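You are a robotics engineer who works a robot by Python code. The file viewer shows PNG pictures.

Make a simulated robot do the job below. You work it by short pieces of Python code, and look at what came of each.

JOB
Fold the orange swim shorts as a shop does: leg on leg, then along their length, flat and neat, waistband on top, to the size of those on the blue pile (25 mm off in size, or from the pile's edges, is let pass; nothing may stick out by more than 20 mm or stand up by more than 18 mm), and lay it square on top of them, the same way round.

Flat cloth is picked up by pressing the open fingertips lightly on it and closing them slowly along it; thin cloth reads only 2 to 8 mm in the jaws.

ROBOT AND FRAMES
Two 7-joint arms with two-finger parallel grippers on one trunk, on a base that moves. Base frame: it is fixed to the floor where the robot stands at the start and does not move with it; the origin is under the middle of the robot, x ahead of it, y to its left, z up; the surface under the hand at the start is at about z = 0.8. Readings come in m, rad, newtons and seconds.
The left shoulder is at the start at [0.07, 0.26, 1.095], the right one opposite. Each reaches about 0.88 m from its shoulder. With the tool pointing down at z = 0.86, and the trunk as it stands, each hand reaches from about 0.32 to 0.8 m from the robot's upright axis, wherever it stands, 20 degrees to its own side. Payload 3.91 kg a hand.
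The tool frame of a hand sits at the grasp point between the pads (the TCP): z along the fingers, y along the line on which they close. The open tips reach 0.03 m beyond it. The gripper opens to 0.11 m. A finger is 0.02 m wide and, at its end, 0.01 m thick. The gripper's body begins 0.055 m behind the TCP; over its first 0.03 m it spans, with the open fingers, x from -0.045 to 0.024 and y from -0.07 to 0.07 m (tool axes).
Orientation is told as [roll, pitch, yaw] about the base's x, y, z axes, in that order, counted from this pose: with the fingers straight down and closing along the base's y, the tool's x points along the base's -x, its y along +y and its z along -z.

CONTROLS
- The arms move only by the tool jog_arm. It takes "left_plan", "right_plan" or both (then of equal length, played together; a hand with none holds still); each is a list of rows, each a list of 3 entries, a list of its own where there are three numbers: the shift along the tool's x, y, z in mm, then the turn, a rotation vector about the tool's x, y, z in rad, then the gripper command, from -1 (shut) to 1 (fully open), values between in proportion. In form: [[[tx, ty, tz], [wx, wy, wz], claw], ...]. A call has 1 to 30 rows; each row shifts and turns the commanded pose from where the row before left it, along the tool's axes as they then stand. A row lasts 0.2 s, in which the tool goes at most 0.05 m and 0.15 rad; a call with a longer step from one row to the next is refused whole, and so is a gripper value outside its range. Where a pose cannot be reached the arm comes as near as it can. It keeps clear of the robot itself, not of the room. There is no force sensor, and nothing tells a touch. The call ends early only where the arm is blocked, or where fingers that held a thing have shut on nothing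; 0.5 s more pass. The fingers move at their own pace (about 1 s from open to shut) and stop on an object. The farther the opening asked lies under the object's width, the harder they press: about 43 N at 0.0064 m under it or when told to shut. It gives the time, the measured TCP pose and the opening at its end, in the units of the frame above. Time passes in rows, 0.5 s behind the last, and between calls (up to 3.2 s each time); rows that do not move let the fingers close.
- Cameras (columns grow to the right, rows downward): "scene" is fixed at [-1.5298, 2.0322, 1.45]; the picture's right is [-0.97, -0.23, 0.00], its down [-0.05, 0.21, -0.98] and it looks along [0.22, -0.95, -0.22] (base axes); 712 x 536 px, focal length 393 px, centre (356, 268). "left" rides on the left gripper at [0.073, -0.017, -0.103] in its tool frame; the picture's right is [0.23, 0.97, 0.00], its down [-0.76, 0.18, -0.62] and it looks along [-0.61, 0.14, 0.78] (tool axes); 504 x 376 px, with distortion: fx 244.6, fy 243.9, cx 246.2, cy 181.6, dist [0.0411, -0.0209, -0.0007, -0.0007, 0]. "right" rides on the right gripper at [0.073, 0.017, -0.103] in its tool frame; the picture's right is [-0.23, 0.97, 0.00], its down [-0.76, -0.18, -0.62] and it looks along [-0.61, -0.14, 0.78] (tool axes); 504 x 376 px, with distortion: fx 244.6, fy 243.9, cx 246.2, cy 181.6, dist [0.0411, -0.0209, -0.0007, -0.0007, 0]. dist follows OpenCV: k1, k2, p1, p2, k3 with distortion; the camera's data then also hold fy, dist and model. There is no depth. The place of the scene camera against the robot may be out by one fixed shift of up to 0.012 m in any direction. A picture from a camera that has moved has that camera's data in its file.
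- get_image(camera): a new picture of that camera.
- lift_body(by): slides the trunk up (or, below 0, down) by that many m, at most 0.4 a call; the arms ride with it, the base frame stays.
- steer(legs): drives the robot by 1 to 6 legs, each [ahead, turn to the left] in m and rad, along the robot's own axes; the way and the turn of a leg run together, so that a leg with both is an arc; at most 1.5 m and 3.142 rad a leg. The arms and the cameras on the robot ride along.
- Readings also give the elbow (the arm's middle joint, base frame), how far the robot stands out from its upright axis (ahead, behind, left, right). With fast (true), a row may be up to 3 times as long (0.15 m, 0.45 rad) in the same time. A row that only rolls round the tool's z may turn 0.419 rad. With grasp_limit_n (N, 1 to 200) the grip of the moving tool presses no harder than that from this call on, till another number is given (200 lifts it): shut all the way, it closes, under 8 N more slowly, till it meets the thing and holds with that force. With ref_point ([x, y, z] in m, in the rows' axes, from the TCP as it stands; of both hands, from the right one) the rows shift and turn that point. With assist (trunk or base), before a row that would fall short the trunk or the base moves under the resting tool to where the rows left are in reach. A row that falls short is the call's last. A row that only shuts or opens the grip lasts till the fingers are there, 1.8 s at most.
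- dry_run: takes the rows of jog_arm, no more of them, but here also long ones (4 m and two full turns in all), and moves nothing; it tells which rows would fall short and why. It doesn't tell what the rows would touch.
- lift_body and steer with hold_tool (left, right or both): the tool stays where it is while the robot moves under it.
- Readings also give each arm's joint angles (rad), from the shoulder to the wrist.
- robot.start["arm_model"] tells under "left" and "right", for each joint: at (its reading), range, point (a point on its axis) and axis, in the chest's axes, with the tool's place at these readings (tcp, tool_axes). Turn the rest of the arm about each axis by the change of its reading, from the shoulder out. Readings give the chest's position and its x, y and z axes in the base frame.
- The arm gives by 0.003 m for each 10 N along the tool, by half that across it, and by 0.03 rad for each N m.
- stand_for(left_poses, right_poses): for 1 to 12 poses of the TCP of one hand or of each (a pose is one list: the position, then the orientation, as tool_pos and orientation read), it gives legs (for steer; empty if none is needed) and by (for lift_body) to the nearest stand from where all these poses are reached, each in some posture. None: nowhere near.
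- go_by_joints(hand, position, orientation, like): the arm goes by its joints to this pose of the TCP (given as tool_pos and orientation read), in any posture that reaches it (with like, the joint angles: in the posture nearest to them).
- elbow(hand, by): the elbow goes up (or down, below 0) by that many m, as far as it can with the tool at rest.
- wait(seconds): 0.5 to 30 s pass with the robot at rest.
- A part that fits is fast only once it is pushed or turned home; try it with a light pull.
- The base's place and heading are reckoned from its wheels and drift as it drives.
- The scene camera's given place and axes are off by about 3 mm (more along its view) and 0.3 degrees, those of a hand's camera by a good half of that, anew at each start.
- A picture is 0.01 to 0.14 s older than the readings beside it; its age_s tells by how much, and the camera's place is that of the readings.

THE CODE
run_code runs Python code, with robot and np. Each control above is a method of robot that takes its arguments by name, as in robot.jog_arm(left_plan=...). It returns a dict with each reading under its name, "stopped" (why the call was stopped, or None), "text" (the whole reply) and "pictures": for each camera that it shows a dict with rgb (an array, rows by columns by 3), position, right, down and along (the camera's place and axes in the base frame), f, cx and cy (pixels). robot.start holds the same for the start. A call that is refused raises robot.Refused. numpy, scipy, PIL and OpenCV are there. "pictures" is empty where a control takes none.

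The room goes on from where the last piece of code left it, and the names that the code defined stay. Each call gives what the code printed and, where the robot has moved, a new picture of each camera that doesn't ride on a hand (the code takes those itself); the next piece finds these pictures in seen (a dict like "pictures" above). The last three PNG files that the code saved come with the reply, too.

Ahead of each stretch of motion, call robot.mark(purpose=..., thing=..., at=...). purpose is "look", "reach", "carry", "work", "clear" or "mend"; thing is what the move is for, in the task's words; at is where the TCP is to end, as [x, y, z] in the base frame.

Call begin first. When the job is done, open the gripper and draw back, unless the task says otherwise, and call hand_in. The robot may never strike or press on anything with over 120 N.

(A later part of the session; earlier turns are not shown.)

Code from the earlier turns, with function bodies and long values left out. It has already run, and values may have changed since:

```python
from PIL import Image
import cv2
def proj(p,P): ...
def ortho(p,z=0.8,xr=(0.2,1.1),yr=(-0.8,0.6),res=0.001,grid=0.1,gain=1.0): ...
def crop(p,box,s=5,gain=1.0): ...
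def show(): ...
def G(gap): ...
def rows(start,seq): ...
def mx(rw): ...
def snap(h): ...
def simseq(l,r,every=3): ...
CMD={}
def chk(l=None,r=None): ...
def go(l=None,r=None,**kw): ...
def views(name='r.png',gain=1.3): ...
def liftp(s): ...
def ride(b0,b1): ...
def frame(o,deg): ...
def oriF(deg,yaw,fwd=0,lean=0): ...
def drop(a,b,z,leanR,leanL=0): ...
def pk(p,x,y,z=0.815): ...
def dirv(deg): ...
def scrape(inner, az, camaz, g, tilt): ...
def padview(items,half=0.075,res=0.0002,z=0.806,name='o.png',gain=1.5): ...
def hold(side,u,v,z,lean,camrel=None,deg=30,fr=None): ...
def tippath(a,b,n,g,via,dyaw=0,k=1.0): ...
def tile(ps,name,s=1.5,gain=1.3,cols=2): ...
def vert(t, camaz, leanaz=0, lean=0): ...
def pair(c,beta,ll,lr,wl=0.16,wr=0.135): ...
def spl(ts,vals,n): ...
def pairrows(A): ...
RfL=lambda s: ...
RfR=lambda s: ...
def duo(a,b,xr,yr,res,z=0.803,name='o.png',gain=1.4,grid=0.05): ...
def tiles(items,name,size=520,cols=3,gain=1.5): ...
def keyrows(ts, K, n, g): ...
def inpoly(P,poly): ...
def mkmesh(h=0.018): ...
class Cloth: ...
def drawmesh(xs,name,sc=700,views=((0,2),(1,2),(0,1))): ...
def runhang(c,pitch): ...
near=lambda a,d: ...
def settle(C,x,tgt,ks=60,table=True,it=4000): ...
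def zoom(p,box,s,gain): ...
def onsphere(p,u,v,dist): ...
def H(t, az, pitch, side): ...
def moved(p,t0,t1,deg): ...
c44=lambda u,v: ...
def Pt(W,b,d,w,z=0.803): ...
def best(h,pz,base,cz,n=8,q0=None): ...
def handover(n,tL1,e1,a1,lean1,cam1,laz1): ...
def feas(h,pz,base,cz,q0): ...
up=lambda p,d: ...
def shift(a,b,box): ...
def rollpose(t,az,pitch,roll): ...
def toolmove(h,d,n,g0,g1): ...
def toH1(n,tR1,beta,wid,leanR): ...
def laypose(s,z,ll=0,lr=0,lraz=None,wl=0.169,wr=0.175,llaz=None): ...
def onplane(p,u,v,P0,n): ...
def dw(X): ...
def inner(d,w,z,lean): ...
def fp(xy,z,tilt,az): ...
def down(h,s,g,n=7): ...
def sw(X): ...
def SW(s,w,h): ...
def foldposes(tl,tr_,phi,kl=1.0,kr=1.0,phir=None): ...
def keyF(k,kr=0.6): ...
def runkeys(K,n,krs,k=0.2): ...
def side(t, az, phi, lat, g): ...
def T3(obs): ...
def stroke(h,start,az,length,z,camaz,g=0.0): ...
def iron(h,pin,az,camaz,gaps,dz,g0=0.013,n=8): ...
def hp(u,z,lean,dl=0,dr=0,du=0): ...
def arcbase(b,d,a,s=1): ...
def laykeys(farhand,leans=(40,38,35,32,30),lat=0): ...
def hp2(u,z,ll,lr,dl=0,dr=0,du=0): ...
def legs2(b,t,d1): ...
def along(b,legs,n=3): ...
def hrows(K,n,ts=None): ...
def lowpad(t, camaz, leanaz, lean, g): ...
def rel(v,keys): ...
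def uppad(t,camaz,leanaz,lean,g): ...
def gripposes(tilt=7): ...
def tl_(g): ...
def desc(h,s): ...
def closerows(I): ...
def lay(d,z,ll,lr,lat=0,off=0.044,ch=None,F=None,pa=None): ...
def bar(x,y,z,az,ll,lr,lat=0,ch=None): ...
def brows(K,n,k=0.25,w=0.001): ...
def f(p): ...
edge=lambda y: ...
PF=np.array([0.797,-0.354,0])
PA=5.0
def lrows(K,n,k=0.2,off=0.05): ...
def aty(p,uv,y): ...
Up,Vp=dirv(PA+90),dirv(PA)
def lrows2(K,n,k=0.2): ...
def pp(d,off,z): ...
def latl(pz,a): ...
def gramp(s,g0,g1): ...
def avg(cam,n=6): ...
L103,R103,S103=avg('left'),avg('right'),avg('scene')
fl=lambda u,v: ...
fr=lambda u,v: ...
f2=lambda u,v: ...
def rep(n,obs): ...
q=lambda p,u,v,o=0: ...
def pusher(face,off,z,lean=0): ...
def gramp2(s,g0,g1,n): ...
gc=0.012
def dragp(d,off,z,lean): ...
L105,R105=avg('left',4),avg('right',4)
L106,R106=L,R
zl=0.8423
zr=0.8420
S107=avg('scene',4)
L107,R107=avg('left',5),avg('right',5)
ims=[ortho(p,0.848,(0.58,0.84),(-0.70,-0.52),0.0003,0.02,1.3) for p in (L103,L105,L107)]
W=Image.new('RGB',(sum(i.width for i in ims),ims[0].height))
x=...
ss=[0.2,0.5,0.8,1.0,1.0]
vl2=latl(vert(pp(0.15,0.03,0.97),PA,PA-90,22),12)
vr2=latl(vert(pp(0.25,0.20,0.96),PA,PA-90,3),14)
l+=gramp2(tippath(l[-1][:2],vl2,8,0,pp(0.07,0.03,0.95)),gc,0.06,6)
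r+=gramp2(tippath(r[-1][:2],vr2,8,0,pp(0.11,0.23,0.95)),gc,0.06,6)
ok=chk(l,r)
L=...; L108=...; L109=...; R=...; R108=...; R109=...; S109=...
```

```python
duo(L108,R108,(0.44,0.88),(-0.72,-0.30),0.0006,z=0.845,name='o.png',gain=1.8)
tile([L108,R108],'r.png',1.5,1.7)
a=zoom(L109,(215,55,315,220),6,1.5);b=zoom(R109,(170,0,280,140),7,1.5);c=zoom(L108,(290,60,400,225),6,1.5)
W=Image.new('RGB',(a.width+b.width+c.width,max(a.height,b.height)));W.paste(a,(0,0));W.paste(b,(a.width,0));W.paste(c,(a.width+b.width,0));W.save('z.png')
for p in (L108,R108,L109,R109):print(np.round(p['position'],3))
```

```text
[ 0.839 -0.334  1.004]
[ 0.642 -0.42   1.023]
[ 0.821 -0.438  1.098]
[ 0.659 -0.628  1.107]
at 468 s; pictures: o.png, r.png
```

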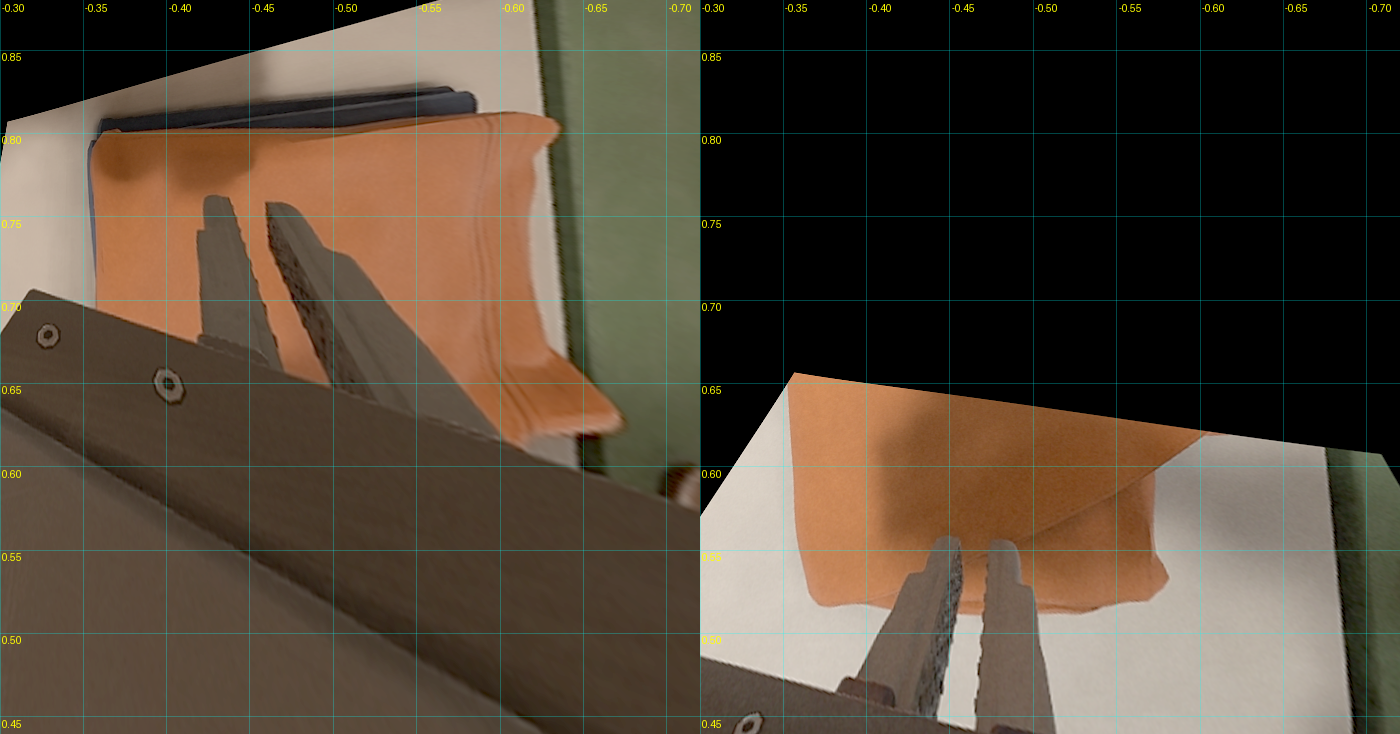

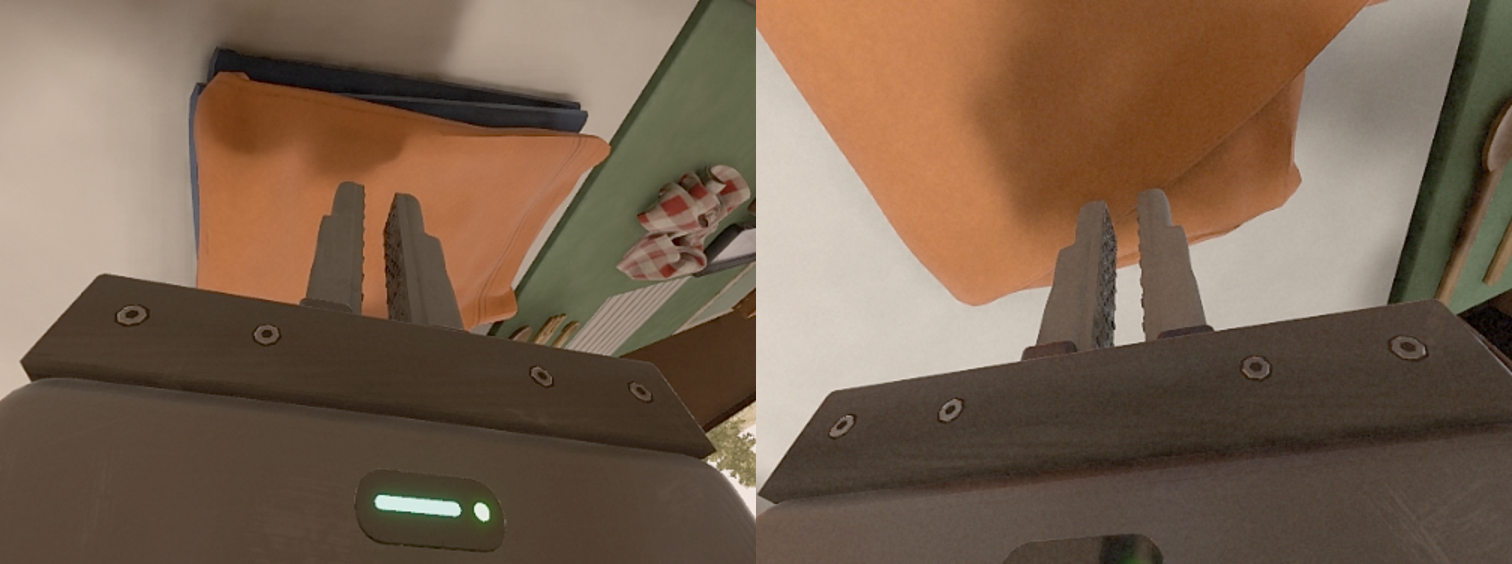

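```python
a=zoom(L109,(215,55,315,220),5,1.5);b=zoom(R109,(170,0,280,140),6,1.5);c=zoom(L108,(310,60,420,225),5,1.5)
W=Image.new('RGB',(a.width+b.width+c.width,max(a.height,b.height)));W.paste(a,(0,0));W.paste(b,(a.width,0));W.paste(c,(a.width+b.width,0));W.save('z.png')
def avgf(cam,n):
    ps=[snap(cam) for _ in range(n)];p=dict(ps[0]);p['rgb']=np.mean([q['rgb'].astype(np.float32) for q in ps],0);return p
LF,RF=avgf('left',20),avgf('right',20)
def pgrid(res=0.001,dr=(-0.03,0.30),orr=(-0.02,0.32)):
    ds=np.arange(*dr,res);os_=np.arange(*orr,res);O,D=np.meshgrid(os_,ds,indexing='ij')
    return ds,os_,PF[None,None]-O[...,None]*Vp-D[...,None]*Up
def warp(p,P,z):
    Q=P.copy();Q[...,2]=z;u,v=proj(p,Q);im=np.asarray(p['rgb'],np.float32)
    g=np.log(im[...,0]+im[...,1]+5);m=((im[...,0]>1.45*im[...,1])&(im[...,0]>2.0*im[...,2])).astype(np.float32);m=cv2.erode(m,np.ones((5,5)))
    u=u.astype(np.float32);v=v.astype(np.float32)
    return cv2.remap(g,u,v,cv2.INTER_CUBIC,borderMode=cv2.BORDER_REPLICATE),cv2.remap(m,u,v,cv2.INTER_LINEAR)>0.99
def gb(a,s): return cv2.GaussianBlur(a.astype(np.float32),(0,0),s)
def band(g,m,s1=1.2,s2=5):
    m=m.astype(np.float32);return (gb(g*m,s1)/(gb(m,s1)+1e-3)-gb(g*m,s2)/(gb(m,s2)+1e-3))*m
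ds,os_,P=pgrid()
ims=[]
for p in (LF,RF,L108):
    g,m=warp(p,P,0.846);ims.append(np.clip(128+band(g,m)*8000,0,255).astype(np.uint8))
Image.fromarray(np.hstack(ims)).resize((330*3*2,340*2),Image.BICUBIC).save('o.png')
```

```text
at 468 s; pictures: z.png, o.png
```

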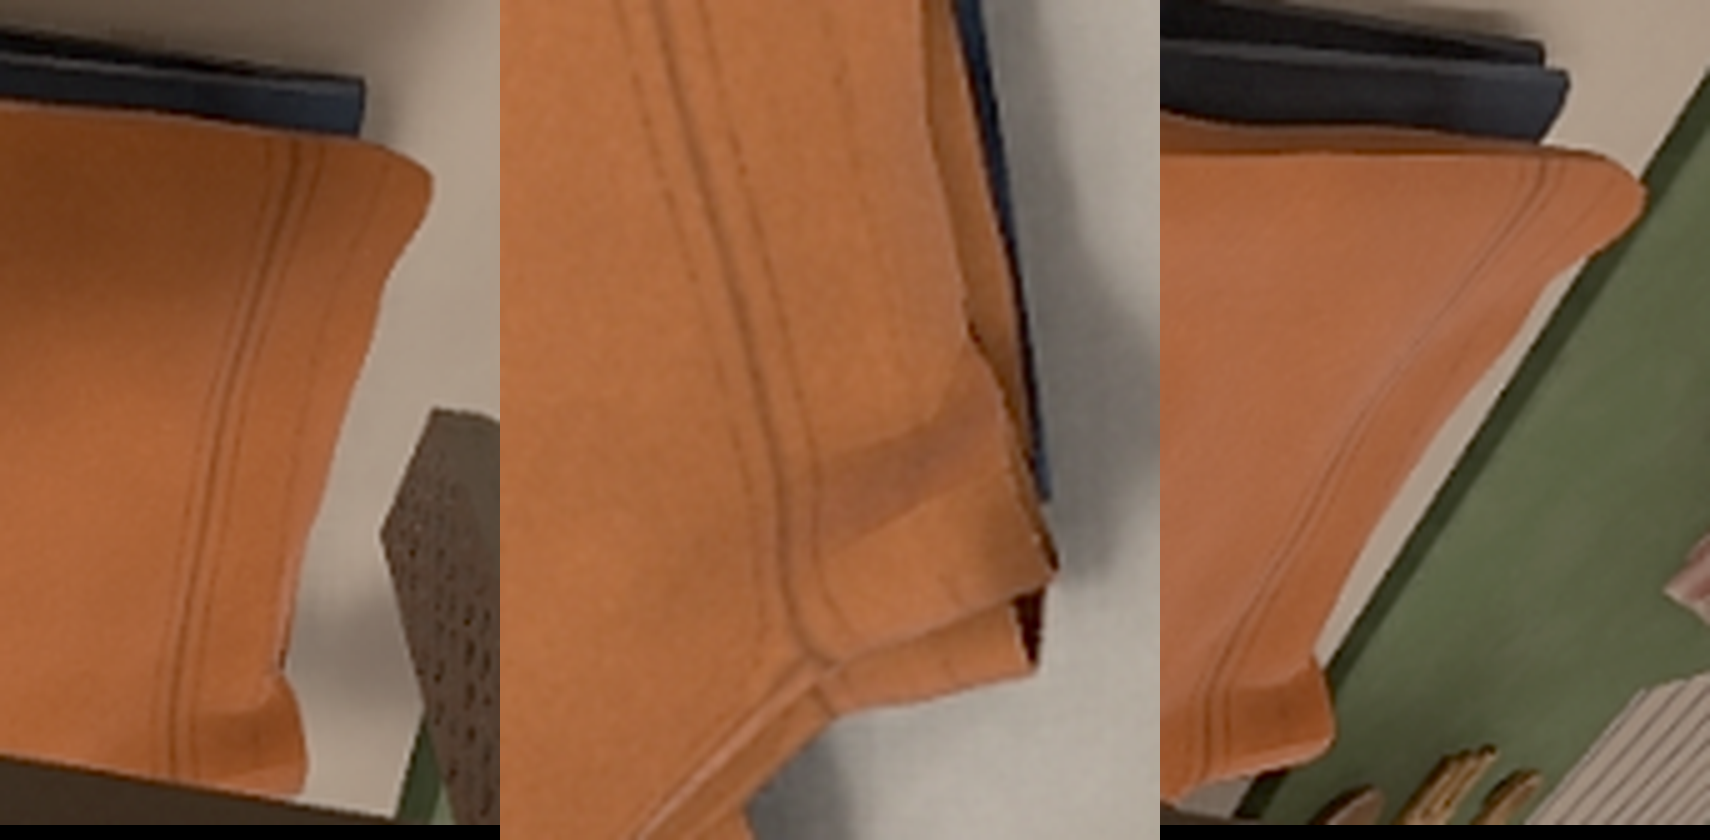

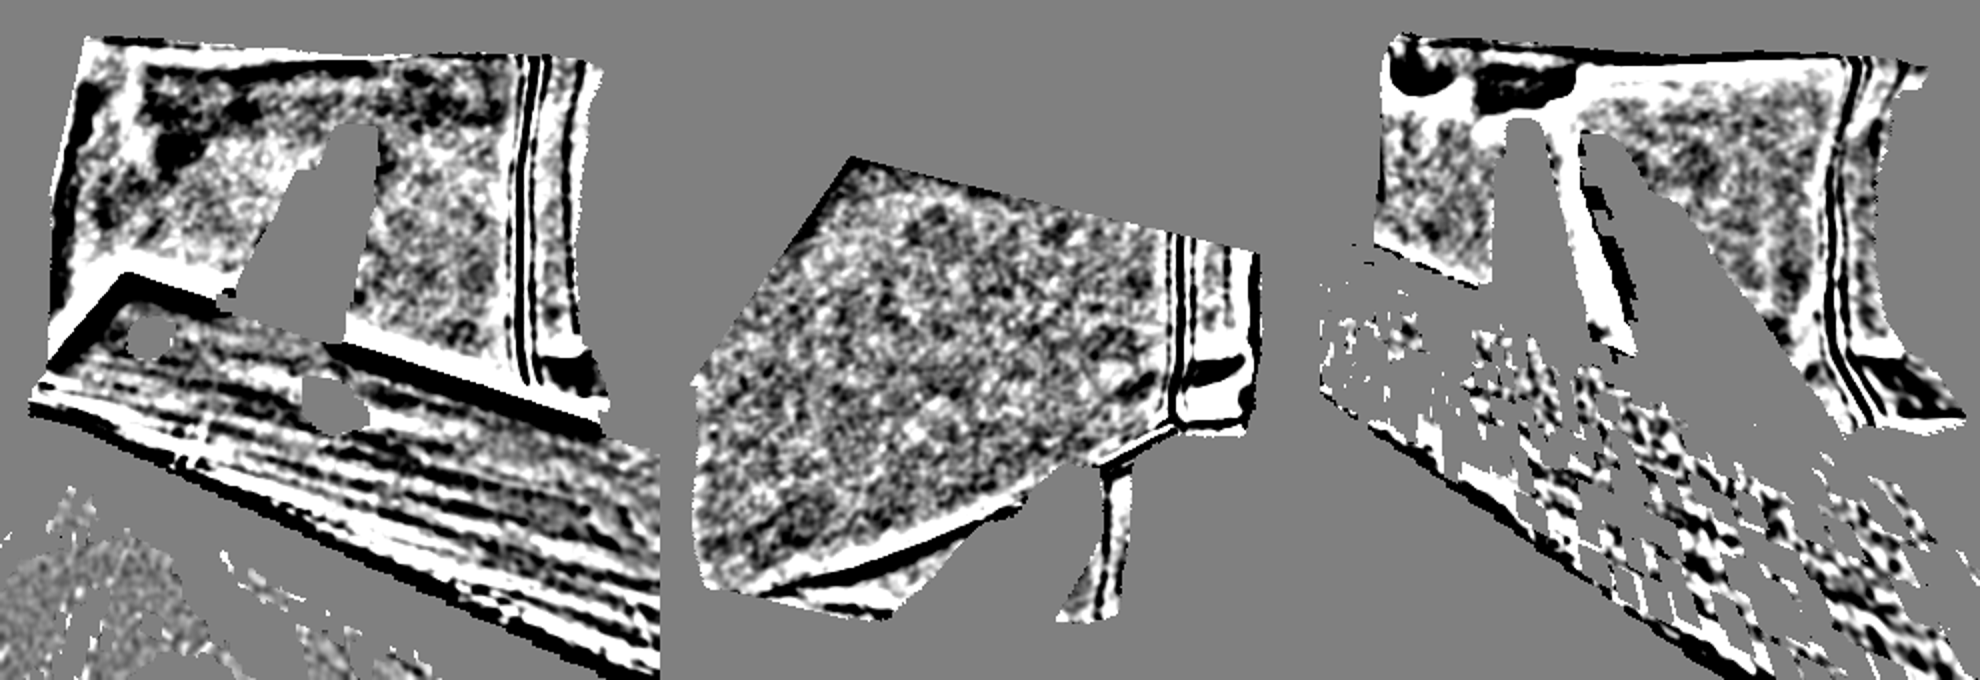

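```python
gl=lambda u,v:(L109,215+u/5-.5,55+v/5-.5);gr=lambda u,v:(R109,170+(u-500)/6-.5,v/6-.5);g8=lambda u,v:(L108,310+(u-1160)/5-.5,60+v/5-.5)
rep('far waist corner',[gl(432,185),g8(1645,195)])
rep('far seam',[gl(298,143),g8(1552,153)])
rep('flap tip',[gl(303,792),gr(1057,570),g8(1330,748)])
rep('flap tip LR',[gl(303,792),gr(1057,570)])
rep('pleat start',[gl(281,672),gr(970,330),g8(1313,655)])
rep('blue corner',[gl(363,80),g8(1566,72)])
rep('hem corner',[q(R109,1092,294,756),q(R108,1301,180,756)])
rep('near fold corner',[q(R109,843,336,756),q(R108,972,305,756)])
rep('far fold peak',[q(L108,243,73),q(L109,22,54)])
def body(p):
    # mask out the gripper's body
    H,W_=p['rgb'].shape[:2];m=np.ones((H,W_),np.uint8)
    poly=np.array([[0,245],[12,235],[66,178],[440,238],[482,298],[504,300],[504,376],[0,376]] if p['cam']=='L' else [[0,325],[48,256],[456,195],[504,235],[504,376],[0,376]])
    cv2.fillPoly(m,[poly],0);return m
def prep(p,c):
    q_=dict(p);q_['cam']=c;im=np.asarray(p['rgb'],np.float32).copy();im[body(q_)==0]=100;q_['rgb']=im;return q_
def sweep(pa,pb,zs=np.arange(0.825,0.876,0.001),win=11,s1=1.0,s2=3.5):
    out=[]
    for z in zs:
        ga,ma=warp(pa,P,z);gb_,mb=warp(pb,P,z);a=band(ga,ma,s1,s2);b=band(gb_,mb,s1,s2)
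        a=a/np.sqrt(gb(a*a,3)+1e-6);b=b/np.sqrt(gb(b*b,3)+1e-6);m=(cv2.erode((ma&mb).astype(np.uint8),np.ones((5,5)))).astype(np.float32)
        n=gb(a*b*m,win)/np.sqrt(gb(a*a*m,win)*gb(b*b*m,win)+1e-6);out.append(np.where(gb(m,win)>0.45,n,-1))
    out=np.array(out);return zs[out.argmax(0)],out.max(0)
def table(zm,c,thr=0.3,step=20):
    print('      d='+' '.join('%4d'%round(d*1000) for d in ds[30::step]))
    for i in range(20,len(os_),step):
        print('off %4d '%round(os_[i]*1000)+' '.join(('%4d'%round(zm[i,j]*1000-800)) if c[i,j]>thr else '   .' for j in range(30,len(ds),step)))
for n,(a,b) in {'L':(prep(LF,'L'),prep(L108,'L')),'R':(prep(RF,'R'),prep(R108,'R')),'LR':(prep(LF,'L'),prep(RF,'R'))}.items():
    zm,c=sweep(a,b);print(n,np.percentile(c[c>0],[25,50,75]).round(2));table(zm,c,0.25)
```

```text
far waist corner [ 0.808 -0.628  0.847] d 0.2741 off 0.0130 [0. 0.]
far seam [ 0.811 -0.591  0.845] d 0.2370 off 0.0069 [0.001 0.001]
flap tip [ 0.641 -0.641  0.859] d 0.2721 off 0.1802 [0.001 0.005 0.005]
flap tip LR [ 0.638 -0.64   0.856] d 0.2712 off 0.1832 [0.002 0.002]
pleat start [ 0.673 -0.63   0.845] d 0.2639 off 0.1478 [0.001 0.    0.001]
blue corner [ 0.825 -0.619  0.82 ] d 0.2666 off -0.0044 [0.001 0.001]
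hem corner [ 0.532 -0.58   0.846] d 0.2023 off 0.2836 [0.003 0.003]
near fold corner [ 0.522 -0.372  0.85 ] d -0.0058 off 0.2752 [0. 0.]
far fold peak [ 0.801 -0.372  0.838] d 0.0179 off -0.0029 [0. 0.]
L [0.2  0.35 0.54]
      d=   0   20   40   60   80  100  120  140  160  180  200  220  240  260  280
off    0    .    .   51   58    .    .    .    .    .    .    .    .    .    .    .
off   20    .    .   52   50   50    .   71    .    .    .    .    .   47    .    .
off   40    .   58   57    .    .    .   49    .   48   47    .   46   45   41    .
off   60    .   59   57    .    .    .    .    .   46   45   45   46   41   40    .
off   80    .   59   53    .    .    .    .    .   46   45   43   42   41    .    .
off  100    .    .   52    .    .    .    .    .    .   44   43   42   42    .    .
off  120    .    .    .    .    .    .    .    .    .   44   43   42   42    .    .
off  140    .    .    .    .    .    .    .    .    .    .   43   42   42    .    .
off  160    .    .    .    .    .    .    .    .    .    .    .   42   43   46    .
off  180    .    .    .    .    .    .    .    .    .    .    .    .    .    .    .
off  200    .    .    .    .    .    .    .    .    .    .    .    .    .    .    .
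off  220    .    .    .    .    .    .    .    .    .    .    .    .    .    .    .
off  240    .    .    .    .    .    .    .    .    .    .    .    .    .    .    .
off  260    .    .    .    .    .    .    .    .    .    .    .    .    .    .    .
off  280    .    .    .    .    .    .    .    .    .    .    .    .    .    .    .
off  300    .    .    .    .    .    .    .    .    .    .    .    .    .    .    .
R [0.16 0.24 0.36]
      d=   0   20   40   60   80  100  120  140  160  180  200  220  240  260  280
off    0    .    .    .    .    .    .    .    .    .    .    .    .    .    .    .
off   20    .    .    .    .    .    .    .    .    .    .    .    .    .    .    .
off   40    .    .    .    .    .    .    .    .    .    .    .    .    .    .    .
off   60    .    .    .    .    .    .    .    .    .    .    .    .    .    .    .
off   80    .    .    .    .    .    .    .    .    .    .    .    .    .    .    .
off  100    .    .    .    .    .    .    .    .    .    .    .    .    .    .    .
off  120    .    .    .    .    .    .    .    .    .    .    .    .    .    .    .
off  140    .    .    .    .    .    .    .    .    .    .    .    .    .    .    .
off  160    .   55    .   50    .    .    .    .    .    .    .    .    .    .    .
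off  180   55   55    .   50   50   51   51   50    .    .    .    .    .    .    .
off  200   55    .    .   50   50   51   51    .    .   62    .    .    .    .    .
off  220   55   55   50    .    .    .    .   61   62    .    .    .    .    .    .
off  240   57   57    .    .    .   58   59    .    .    .    .    .    .    .    .
off  260    .   59   59   30    .    .    .    .    .    .    .    .    .    .    .
off  280    .    .    .    .    .    .    .    .    .    .    .    .    .    .    .
off  300    .    .    .    .    .    .    .    .    .    .    .    .    .    .    .
LR [0.15 0.23 0.36]
      d=   0   20   40   60   80  100  120  140  160  180  200  220  240  260  280
off    0    .    .    .    .    .    .    .    .    .    .    .    .    .    .    .
off   20    .    .    .    .    .    .    .    .    .    .    .    .    .    .    .
off   40    .    .    .    .    .    .    .    .    .    .    .    .    .    .    .
off   60    .    .    .    .    .    .    .    .    .    .    .    .    .    .    .
off   80    .    .    .    .    .    .    .    .    .    .    .    .    .    .    .
off  100    .    .    .   51   60    .    .    .    .    .   45   45   36    .    .
off  120    .    .   25    .    .    .    .    .    .    .   45   45   46   29    .
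off  140    .    .    .    .    .    .    .    .    .    .    .   45   46   31    .
off  160    .    .    .    .    .    .    .    .    .    .   39   46   47   47    .
off  180    .    .    .    .    .    .    .    .    .    .    .    .    .    .    .
off  200    .    .    .    .    .    .    .    .    .    .    .    .    .    .    .
off  220    .    .    .    .    .    .    .    .    .    .    .    .    .    .    .
off  240    .    .    .    .    .    .    .    .    .    .    .    .    .    .    .
off  260    .    .    .    .    .    .    .    .    .    .    .    .    .    .    .
off  280    .    .    .    .    .    .    .    .    .    .    .    .    .    .    .
off  300    .    .    .    .    .    .    .    .    .    .    .    .    .    .    .
at 468 s; pictures: none, as the robot has not moved
```

```python
def ridge(d,off,z,g): return (*vert(pp(d,off,z),PA+90),G(g))
def flap(z,g=0.012): return (*vert(pp(0.257,0.181,z),PA),G(g))
a=ridge(0.011,0.078,0.875,0.012)
l=gramp2(tippath(CMD['left'],a[:2],13,0,pp(0.04,0.06,0.95),dyaw=np.radians(90)),0.06,0.012,6)
l+=[ridge(0.011,0.078,z,0.012) for z in (0.86,0.848,0.8418)]+[ridge(0.011,0.078,0.8415,g) for g in (0.028,0.045,0.062,0.079,0.095,0.11,0.11)]+[ridge(0.011,0.078,z,0.11) for z in (0.848,0.865,0.885)]
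r=gramp2(tippath(CMD['right'],flap(0.875)[:2],9,0,pp(0.257,0.185,0.93)),0.06,0.012,5)
r+=[flap(z) for z in (0.862,0.851,0.843,0.8385,0.838,0.838,0.842,0.853,0.872)]
vr3=latl(vert(pp(0.27,0.215,0.94),PA,PA-90,0),14)
r+=gramp2(tippath(r[-1][:2],vr3,len(l)-len(r),0,pp(0.26,0.19,0.92)),0.012,0.06,6)
print(len(l),len(r),mx(rows(CMD['left'],l)),mx(rows(CMD['right'],r)));ok=chk(l,r);simseq(l,r,3)
```

```text
26 26 (np.float64(20.0), np.float64(0.14980812294398457)) (np.float64(19.0), np.float64(0.03528))
every row is in reach
 0 L 0.000 0.00 [ 1.88  0.04 -1.84  1.06 -1.09  0.22 -0.03] R 0.000 0.00 [ 2.05  0.37 -1.99  1.71 -1.17  0.2  -0.63] arm 0.095 chest 0.246
 3 L 0.000 0.00 [ 1.93  0.05 -1.92  1.21 -1.19  0.2   0.44] R 0.000 0.00 [ 1.99  0.31 -2.02  1.56 -1.19  0.28 -0.73] arm 0.107 chest 0.243
 6 L 0.000 0.00 [ 1.95  0.03 -2.03  1.25 -1.22  0.31  0.9 ] R 0.000 0.00 [ 1.91  0.25 -2.05  1.41 -1.2   0.35 -0.82] arm 0.115 chest 0.240
 9 L 0.000 0.00 [ 1.92  0.05 -2.08  1.26 -1.23  0.4   1.3 ] R 0.000 0.00 [ 1.84  0.22 -2.07  1.33 -1.21  0.36 -0.87] arm 0.128 chest 0.246
12 L 0.000 0.00 [ 1.86  0.11 -2.06  1.27 -1.22  0.41  1.58] R 0.000 0.00 [ 1.79  0.22 -2.05  1.31 -1.21  0.32 -0.88] arm 0.142 chest 0.257
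15 L 0.000 0.00 [ 1.79  0.11 -2.04  1.26 -1.21  0.34  1.56] R 0.000 0.00 [ 1.8   0.22 -2.05  1.31 -1.21  0.32 -0.88] arm 0.139 chest 0.263
18 L 0.000 0.00 [ 1.79  0.11 -2.04  1.25 -1.21  0.34  1.56] R 0.000 0.00 [ 1.88  0.23 -2.06  1.36 -1.21  0.37 -0.85] arm 0.144 chest 0.263
21 L 0.000 0.00 [ 1.79  0.11 -2.04  1.25 -1.21  0.34  1.56] R 0.000 0.00 [ 1.95  0.34 -2.    1.56 -1.18  0.27 -0.76] arm 0.163 chest 0.263
24 L 0.000 0.00 [ 1.84  0.11 -2.05  1.27 -1.22  0.38  1.57] R 0.000 0.00 [ 1.99  0.46 -1.95  1.74 -1.17  0.17 -0.69] arm 0.180 chest 0.259
25 L 0.000 0.00 [ 1.88  0.11 -2.06  1.28 -1.22  0.43  1.58] R 0.000 0.00 [ 2.    0.48 -1.95  1.77 -1.17  0.15 -0.68] arm 0.180 chest 0.255
at 468 s; pictures: scene
```

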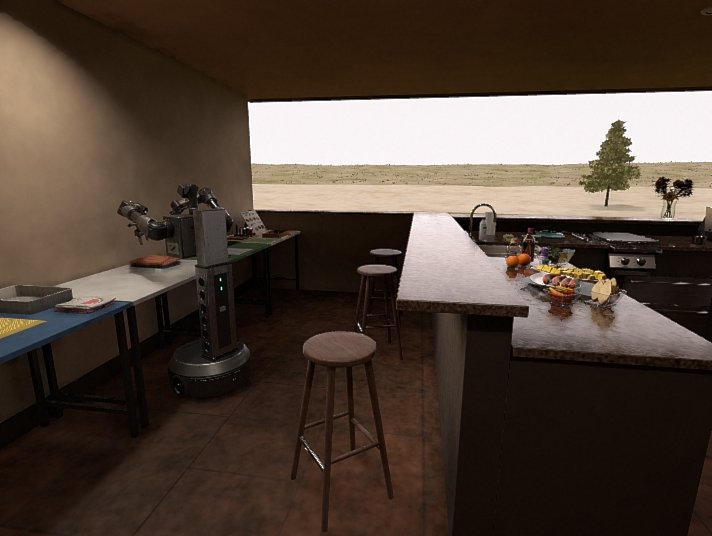

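```python
l=gramp2(tippath(CMD['left'],a[:2],14,0,pp(0.04,0.06,0.95),dyaw=np.radians(90)),0.06,0.012,6)+l[13:]
r=r+[r[-1]]
print(len(l),len(r),mx(rows(CMD['left'],l)))
robot.mark(purpose='work',thing='orange swim shorts (smooth them flat)',at=[float(v) for v in l[17][0]])
go(l,r)
L,R,S=views(gain=1.7);L110,R110=avg('left',8),avg('right',8);S110=avg('scene',6)
show()
duo(L110,R110,(0.44,0.88),(-0.72,-0.30),0.0006,z=0.845,name='o.png',gain=1.8)
A,B=crop(S109,(125,246,187,272),20,1.5),crop(S110,(125,246,187,272),20,1.5);W=Image.new('RGB',(A.width,2*A.height));W.paste(A,(0,0));W.paste(B,(0,A.height));W.save('s.png')
```

```text
27 27 (np.float64(20.0), np.float64(0.13872456920098905))
left meas-cmd mm [-0.656 -0.444 -0.9  ] rot [ 0.    -0.002  0.004]
right meas-cmd mm [-0.12  -0.056 -0.709] rot [ 0.002 -0.003  0.001]
left [0.7196, -0.3722, 0.9141] [0.002, 0.0, -1.48] gap 0.1096 q [1.871, 0.105, -2.039, 1.267, -1.239, 0.412, 1.571] el [0.61, -0.161, 1.231]
right [0.599, -0.6424, 0.9684] [-0.002, 0.248, -3.054] gap 0.0597 q [2.075, 0.454, -2.086, 1.787, -1.042, 0.187, -0.644] el [0.351, -0.786, 1.29]
base [0.1113, -0.2839, -0.32] chest [0.1102, -0.2835, 1.1327] t 473.6 stopped None
at 474 s; pictures: scene, r.png, o.png, s.png
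```

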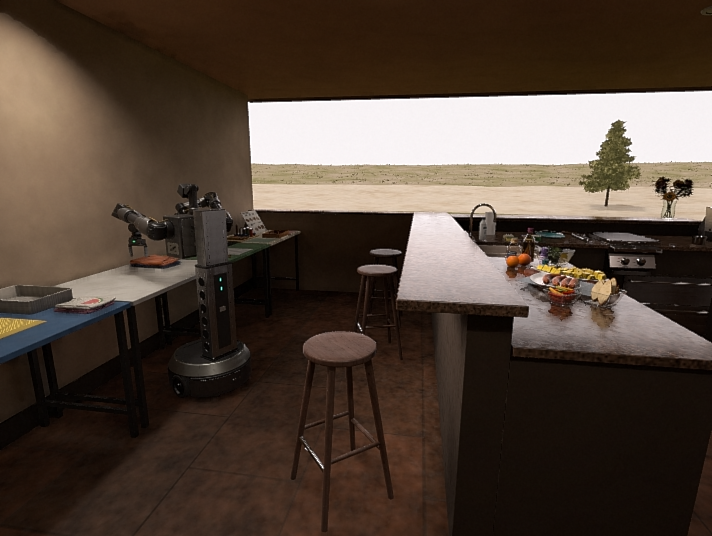

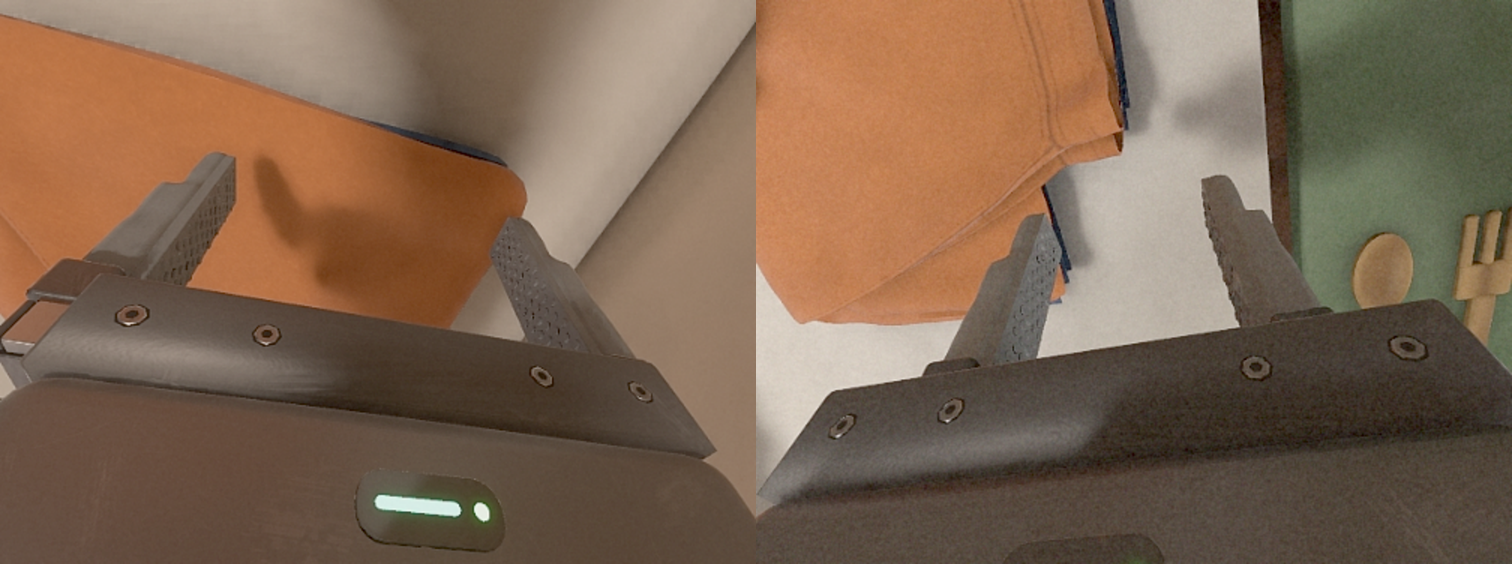

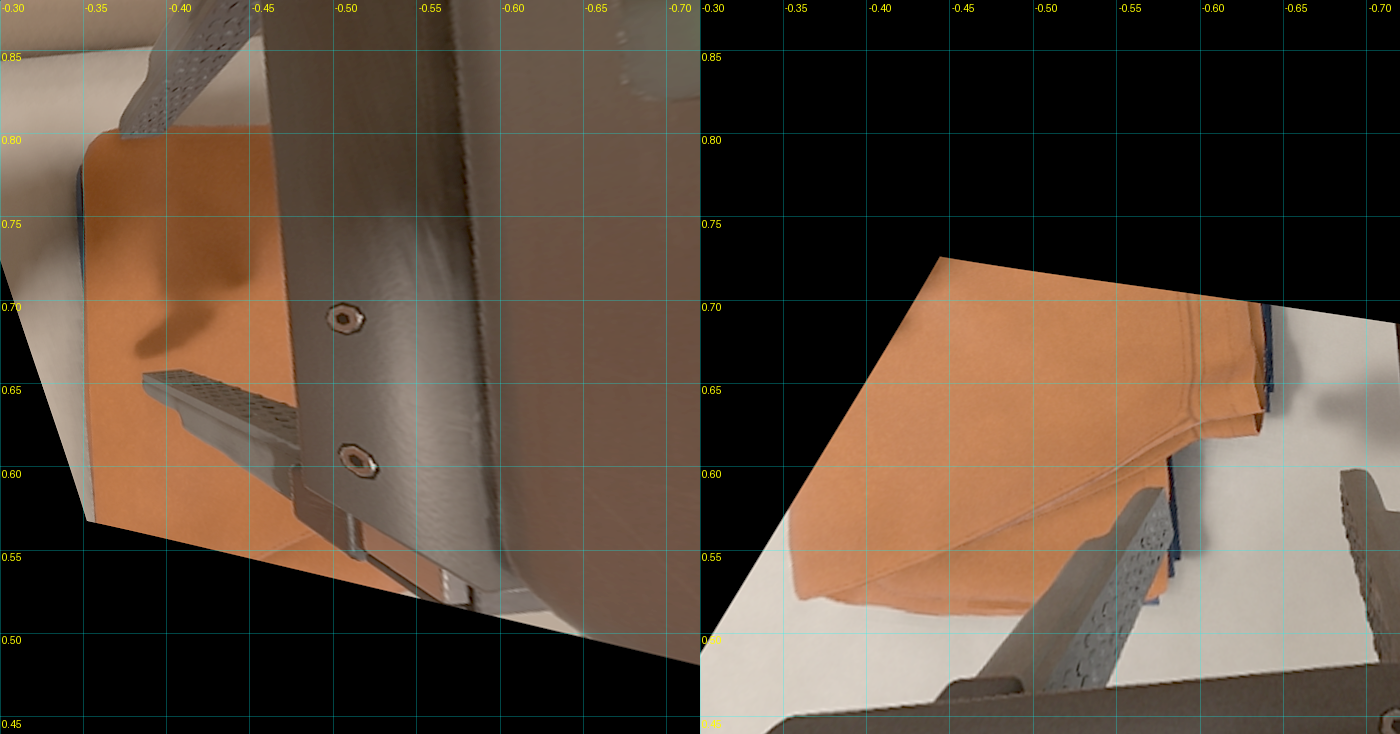

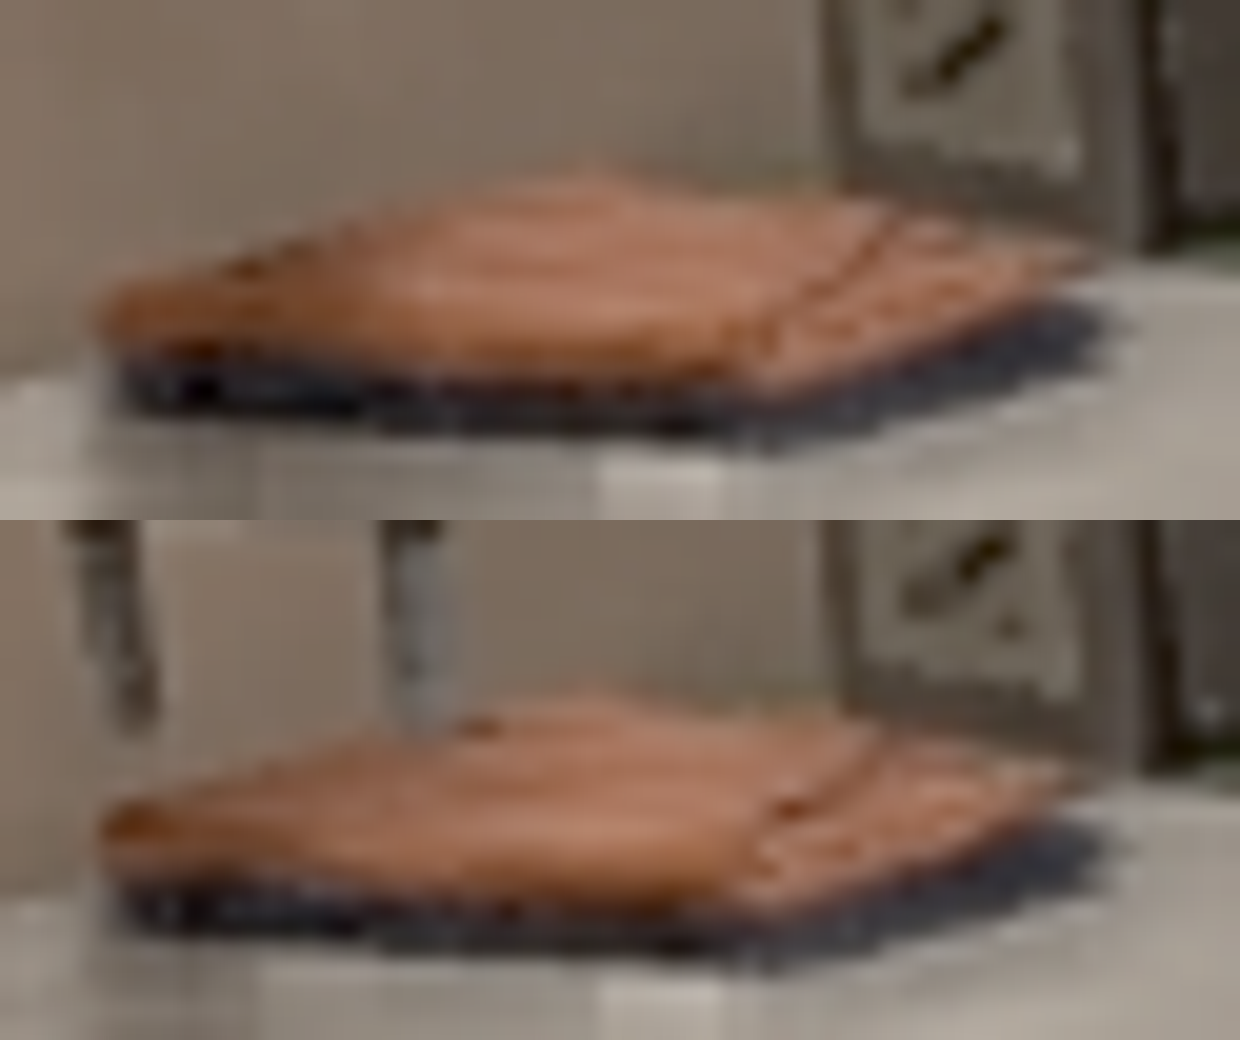

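```python
def lf(d,off,z,rot=0,g=0.012): return (*vert(pp(d,off,z),PA+90+rot),G(g))
def rf(d,off,z,rot=0,g=0.012): return (*vert(pp(d,off,z),PA+rot),G(g))
l=gramp2(tippath(CMD['left'],lf(0.052,0.024,0.868)[:2],7,0,pp(0.035,0.05,0.89)),0.11,0.012,6)+[lf(0.052,0.024,z) for z in (0.855,0.845,0.8388)]
r=gramp2(tippath(CMD['right'],rf(0.244,0.175,0.868)[:2],7,0,pp(0.25,0.18,0.91)),0.06,0.012,4)+[rf(0.244,0.175,z) for z in (0.855,0.844,0.8375)]
print(mx(rows(CMD['left'],l)),mx(rows(CMD['right'],r)))
robot.mark(purpose='work',thing='orange swim shorts (square them on the pile)',at=[float(v) for v in l[-1][0]])
if chk(l,r): go(l,r)
L,R,S=views(gain=1.7);L111,R111=L,R
show()
duo(L,R,(0.44,0.88),(-0.72,-0.30),0.0006,z=0.843,name='s.png',gain=1.8)
```

```text
(np.float64(13.0), np.float64(0.0)) (np.float64(16.346162424251144), np.float64(0.04063))
every row is in reach
left meas-cmd mm [ 0.177 -0.606  2.   ] rot [-0.002  0.003 -0.001]
right meas-cmd mm [0.168 0.024 1.4  ] rot [-0.003 -0.005  0.001]
left [0.7778, -0.4085, 0.8708] [-0.003, -0.002, -1.485] gap 0.0119 q [1.723, -0.164, -2.318, 0.642, -1.178, 0.702, 1.297] el [0.582, -0.254, 1.168]
right [0.6441, -0.6123, 0.8689] [0.003, 0.005, -3.053] gap 0.0119 q [1.855, 0.155, -2.203, 1.33, -1.058, 0.403, -0.789] el [0.434, -0.7, 1.221]
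base [0.1112, -0.2839, -0.32] chest [0.1093, -0.283, 1.1329] t 476.1 stopped None
at 476 s; pictures: scene, r.png, s.png
```

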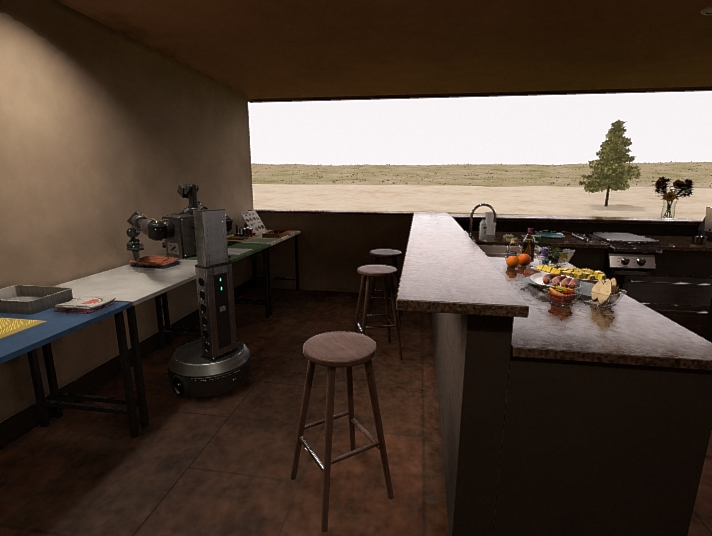

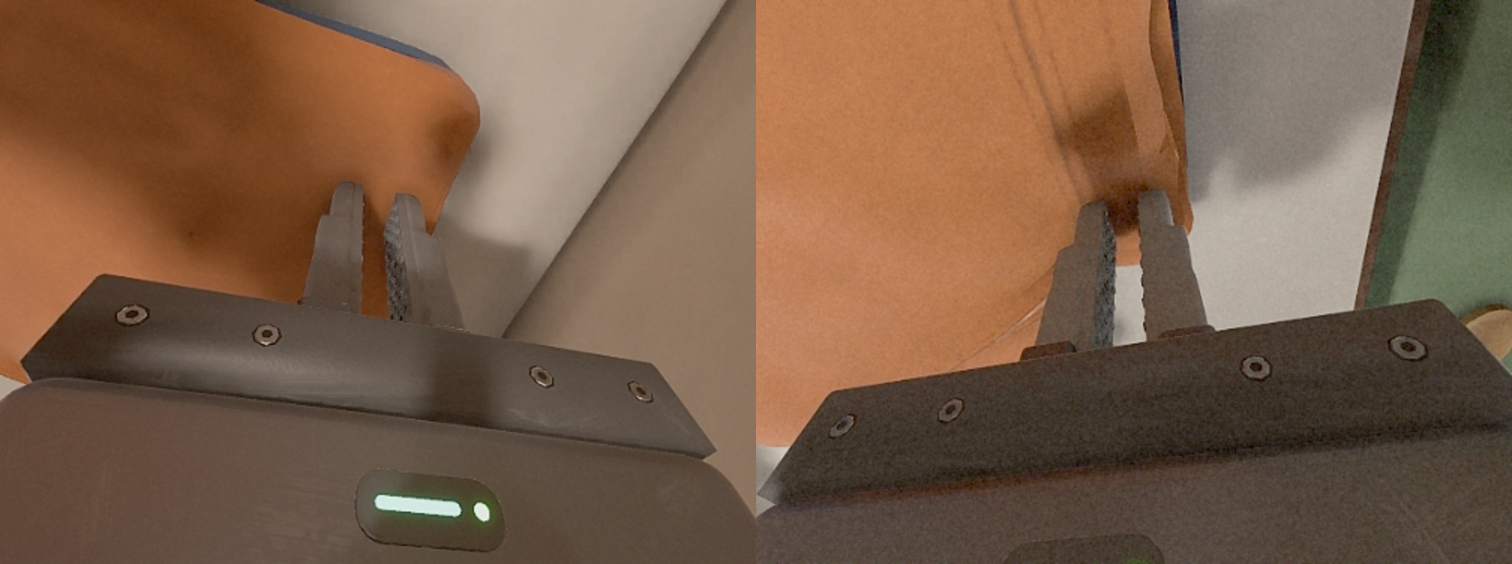

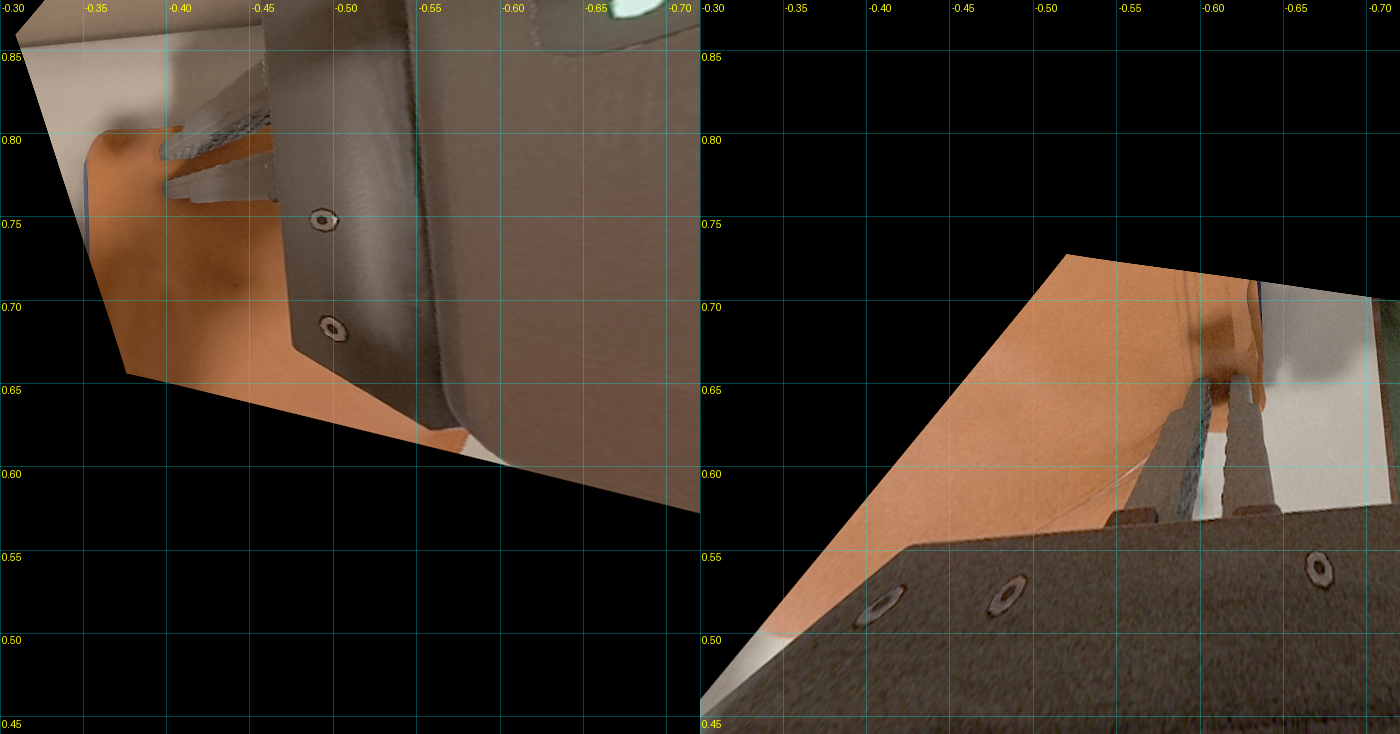

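```python
r=[rf(0.244+0.009*s,0.175-0.004*s,0.8378) for s in (0.3,0.7,1.0,1.0)]+[rf(0.253,0.171,z) for z in (0.843,0.856,0.875)]
l=[lf(0.052,0.024,0.8392)]*5+[lf(0.052-0.016*s,0.024,0.8394,4*s) for s in (0.15,0.42,0.7,0.92,1.0)]+[lf(0.0365,0.024,z,4) for z in (0.845,0.862)]
l+=tippath(l[-1][:2],lf(0.004,0.19,0.905)[:2],9,G(0.012),pp(0.03,0.05,0.91))
vr4=latl(vert(pp(0.27,0.19,0.965),PA,PA-90,0),18)
r+=gramp2(tippath(r[-1][:2],vr4,len(l)-len(r)-5,0,pp(0.26,0.175,0.92)),0.012,0.09,6);r+=[r[-1]]*5
print(len(l),len(r),mx(rows(CMD['left'],l)),mx(rows(CMD['right'],r)));ok=chk(l,r);simseq(l,r,4)
if ok:
    go(l,r)
    L,R,S=views(gain=1.7);L112,R112=avg('left',8),avg('right',8);S112=avg('scene',6)
    show()
    duo(L112,R112,(0.44,0.88),(-0.72,-0.30),0.0006,z=0.843,name='o.png',gain=1.8)
    A,B=crop(S110,(125,246,187,272),20,1.5),crop(S112,(125,246,187,272),20,1.5);W=Image.new('RGB',(A.width,2*A.height));W.paste(A,(0,0));W.paste(B,(0,A.height));W.save('s.png')
```

```text
21 21 (np.float64(32.384368235307605), np.float64(0.01955)) (np.float64(19.0), np.float64(0.04016))
every row is in reach
 0 L 0.000 0.00 [ 1.72 -0.15 -2.27  0.66 -1.2   0.65  1.29] R 0.000 0.00 [ 1.79  0.19 -2.06  1.28 -1.2   0.33 -0.87] arm 0.107 chest 0.242
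 4 L 0.000 0.00 [ 1.72 -0.15 -2.27  0.66 -1.2   0.65  1.29] R 0.000 0.00 [ 1.79  0.19 -2.06  1.26 -1.21  0.34 -0.9 ] arm 0.109 chest 0.242
 8 L 0.000 0.00 [ 1.72 -0.08 -2.17  0.75 -1.25  0.55  1.34] R 0.000 0.00 [ 1.89  0.24 -2.04  1.37 -1.2   0.35 -0.84] arm 0.139 chest 0.248
12 L 0.000 0.00 [ 1.79 -0.06 -2.17  0.81 -1.25  0.57  1.37] R 0.000 0.00 [ 1.98  0.38 -1.96  1.6  -1.17  0.21 -0.75] arm 0.164 chest 0.246
16 L 0.000 0.00 [ 1.91  0.08 -2.06  1.29 -1.22  0.45  1.65] R 0.000 0.00 [ 2.02  0.47 -1.92  1.72 -1.16  0.14 -0.7 ] arm 0.157 chest 0.249
20 L 0.000 0.00 [ 1.98  0.14 -1.97  1.76 -1.17  0.34  2.01] R 0.000 0.00 [ 2.02  0.47 -1.92  1.72 -1.16  0.14 -0.7 ] arm 0.148 chest 0.245
left meas-cmd mm [ 0.428 -0.056 -1.1  ] rot [-0.004 -0.     0.002]
right meas-cmd mm [ 0.38  -0.56  -0.832] rot [-0.002 -0.002  0.001]
left [0.6085, -0.3746, 0.9339] [0.0, -0.004, -1.482] gap 0.0122 q [1.963, 0.15, -1.941, 1.752, -1.196, 0.326, 1.998] el [0.603, -0.142, 1.267]
right [0.6224, -0.6409, 0.9927] [0.002, 0.316, -3.053] gap 0.0899 q [2.107, 0.436, -2.082, 1.738, -1.016, 0.187, -0.663] el [0.349, -0.779, 1.301]
base [0.1112, -0.2839, -0.32] chest [0.1106, -0.2835, 1.1328] t 480.7 stopped None
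at 481 s; pictures: scene, r.png, o.png, s.png
```

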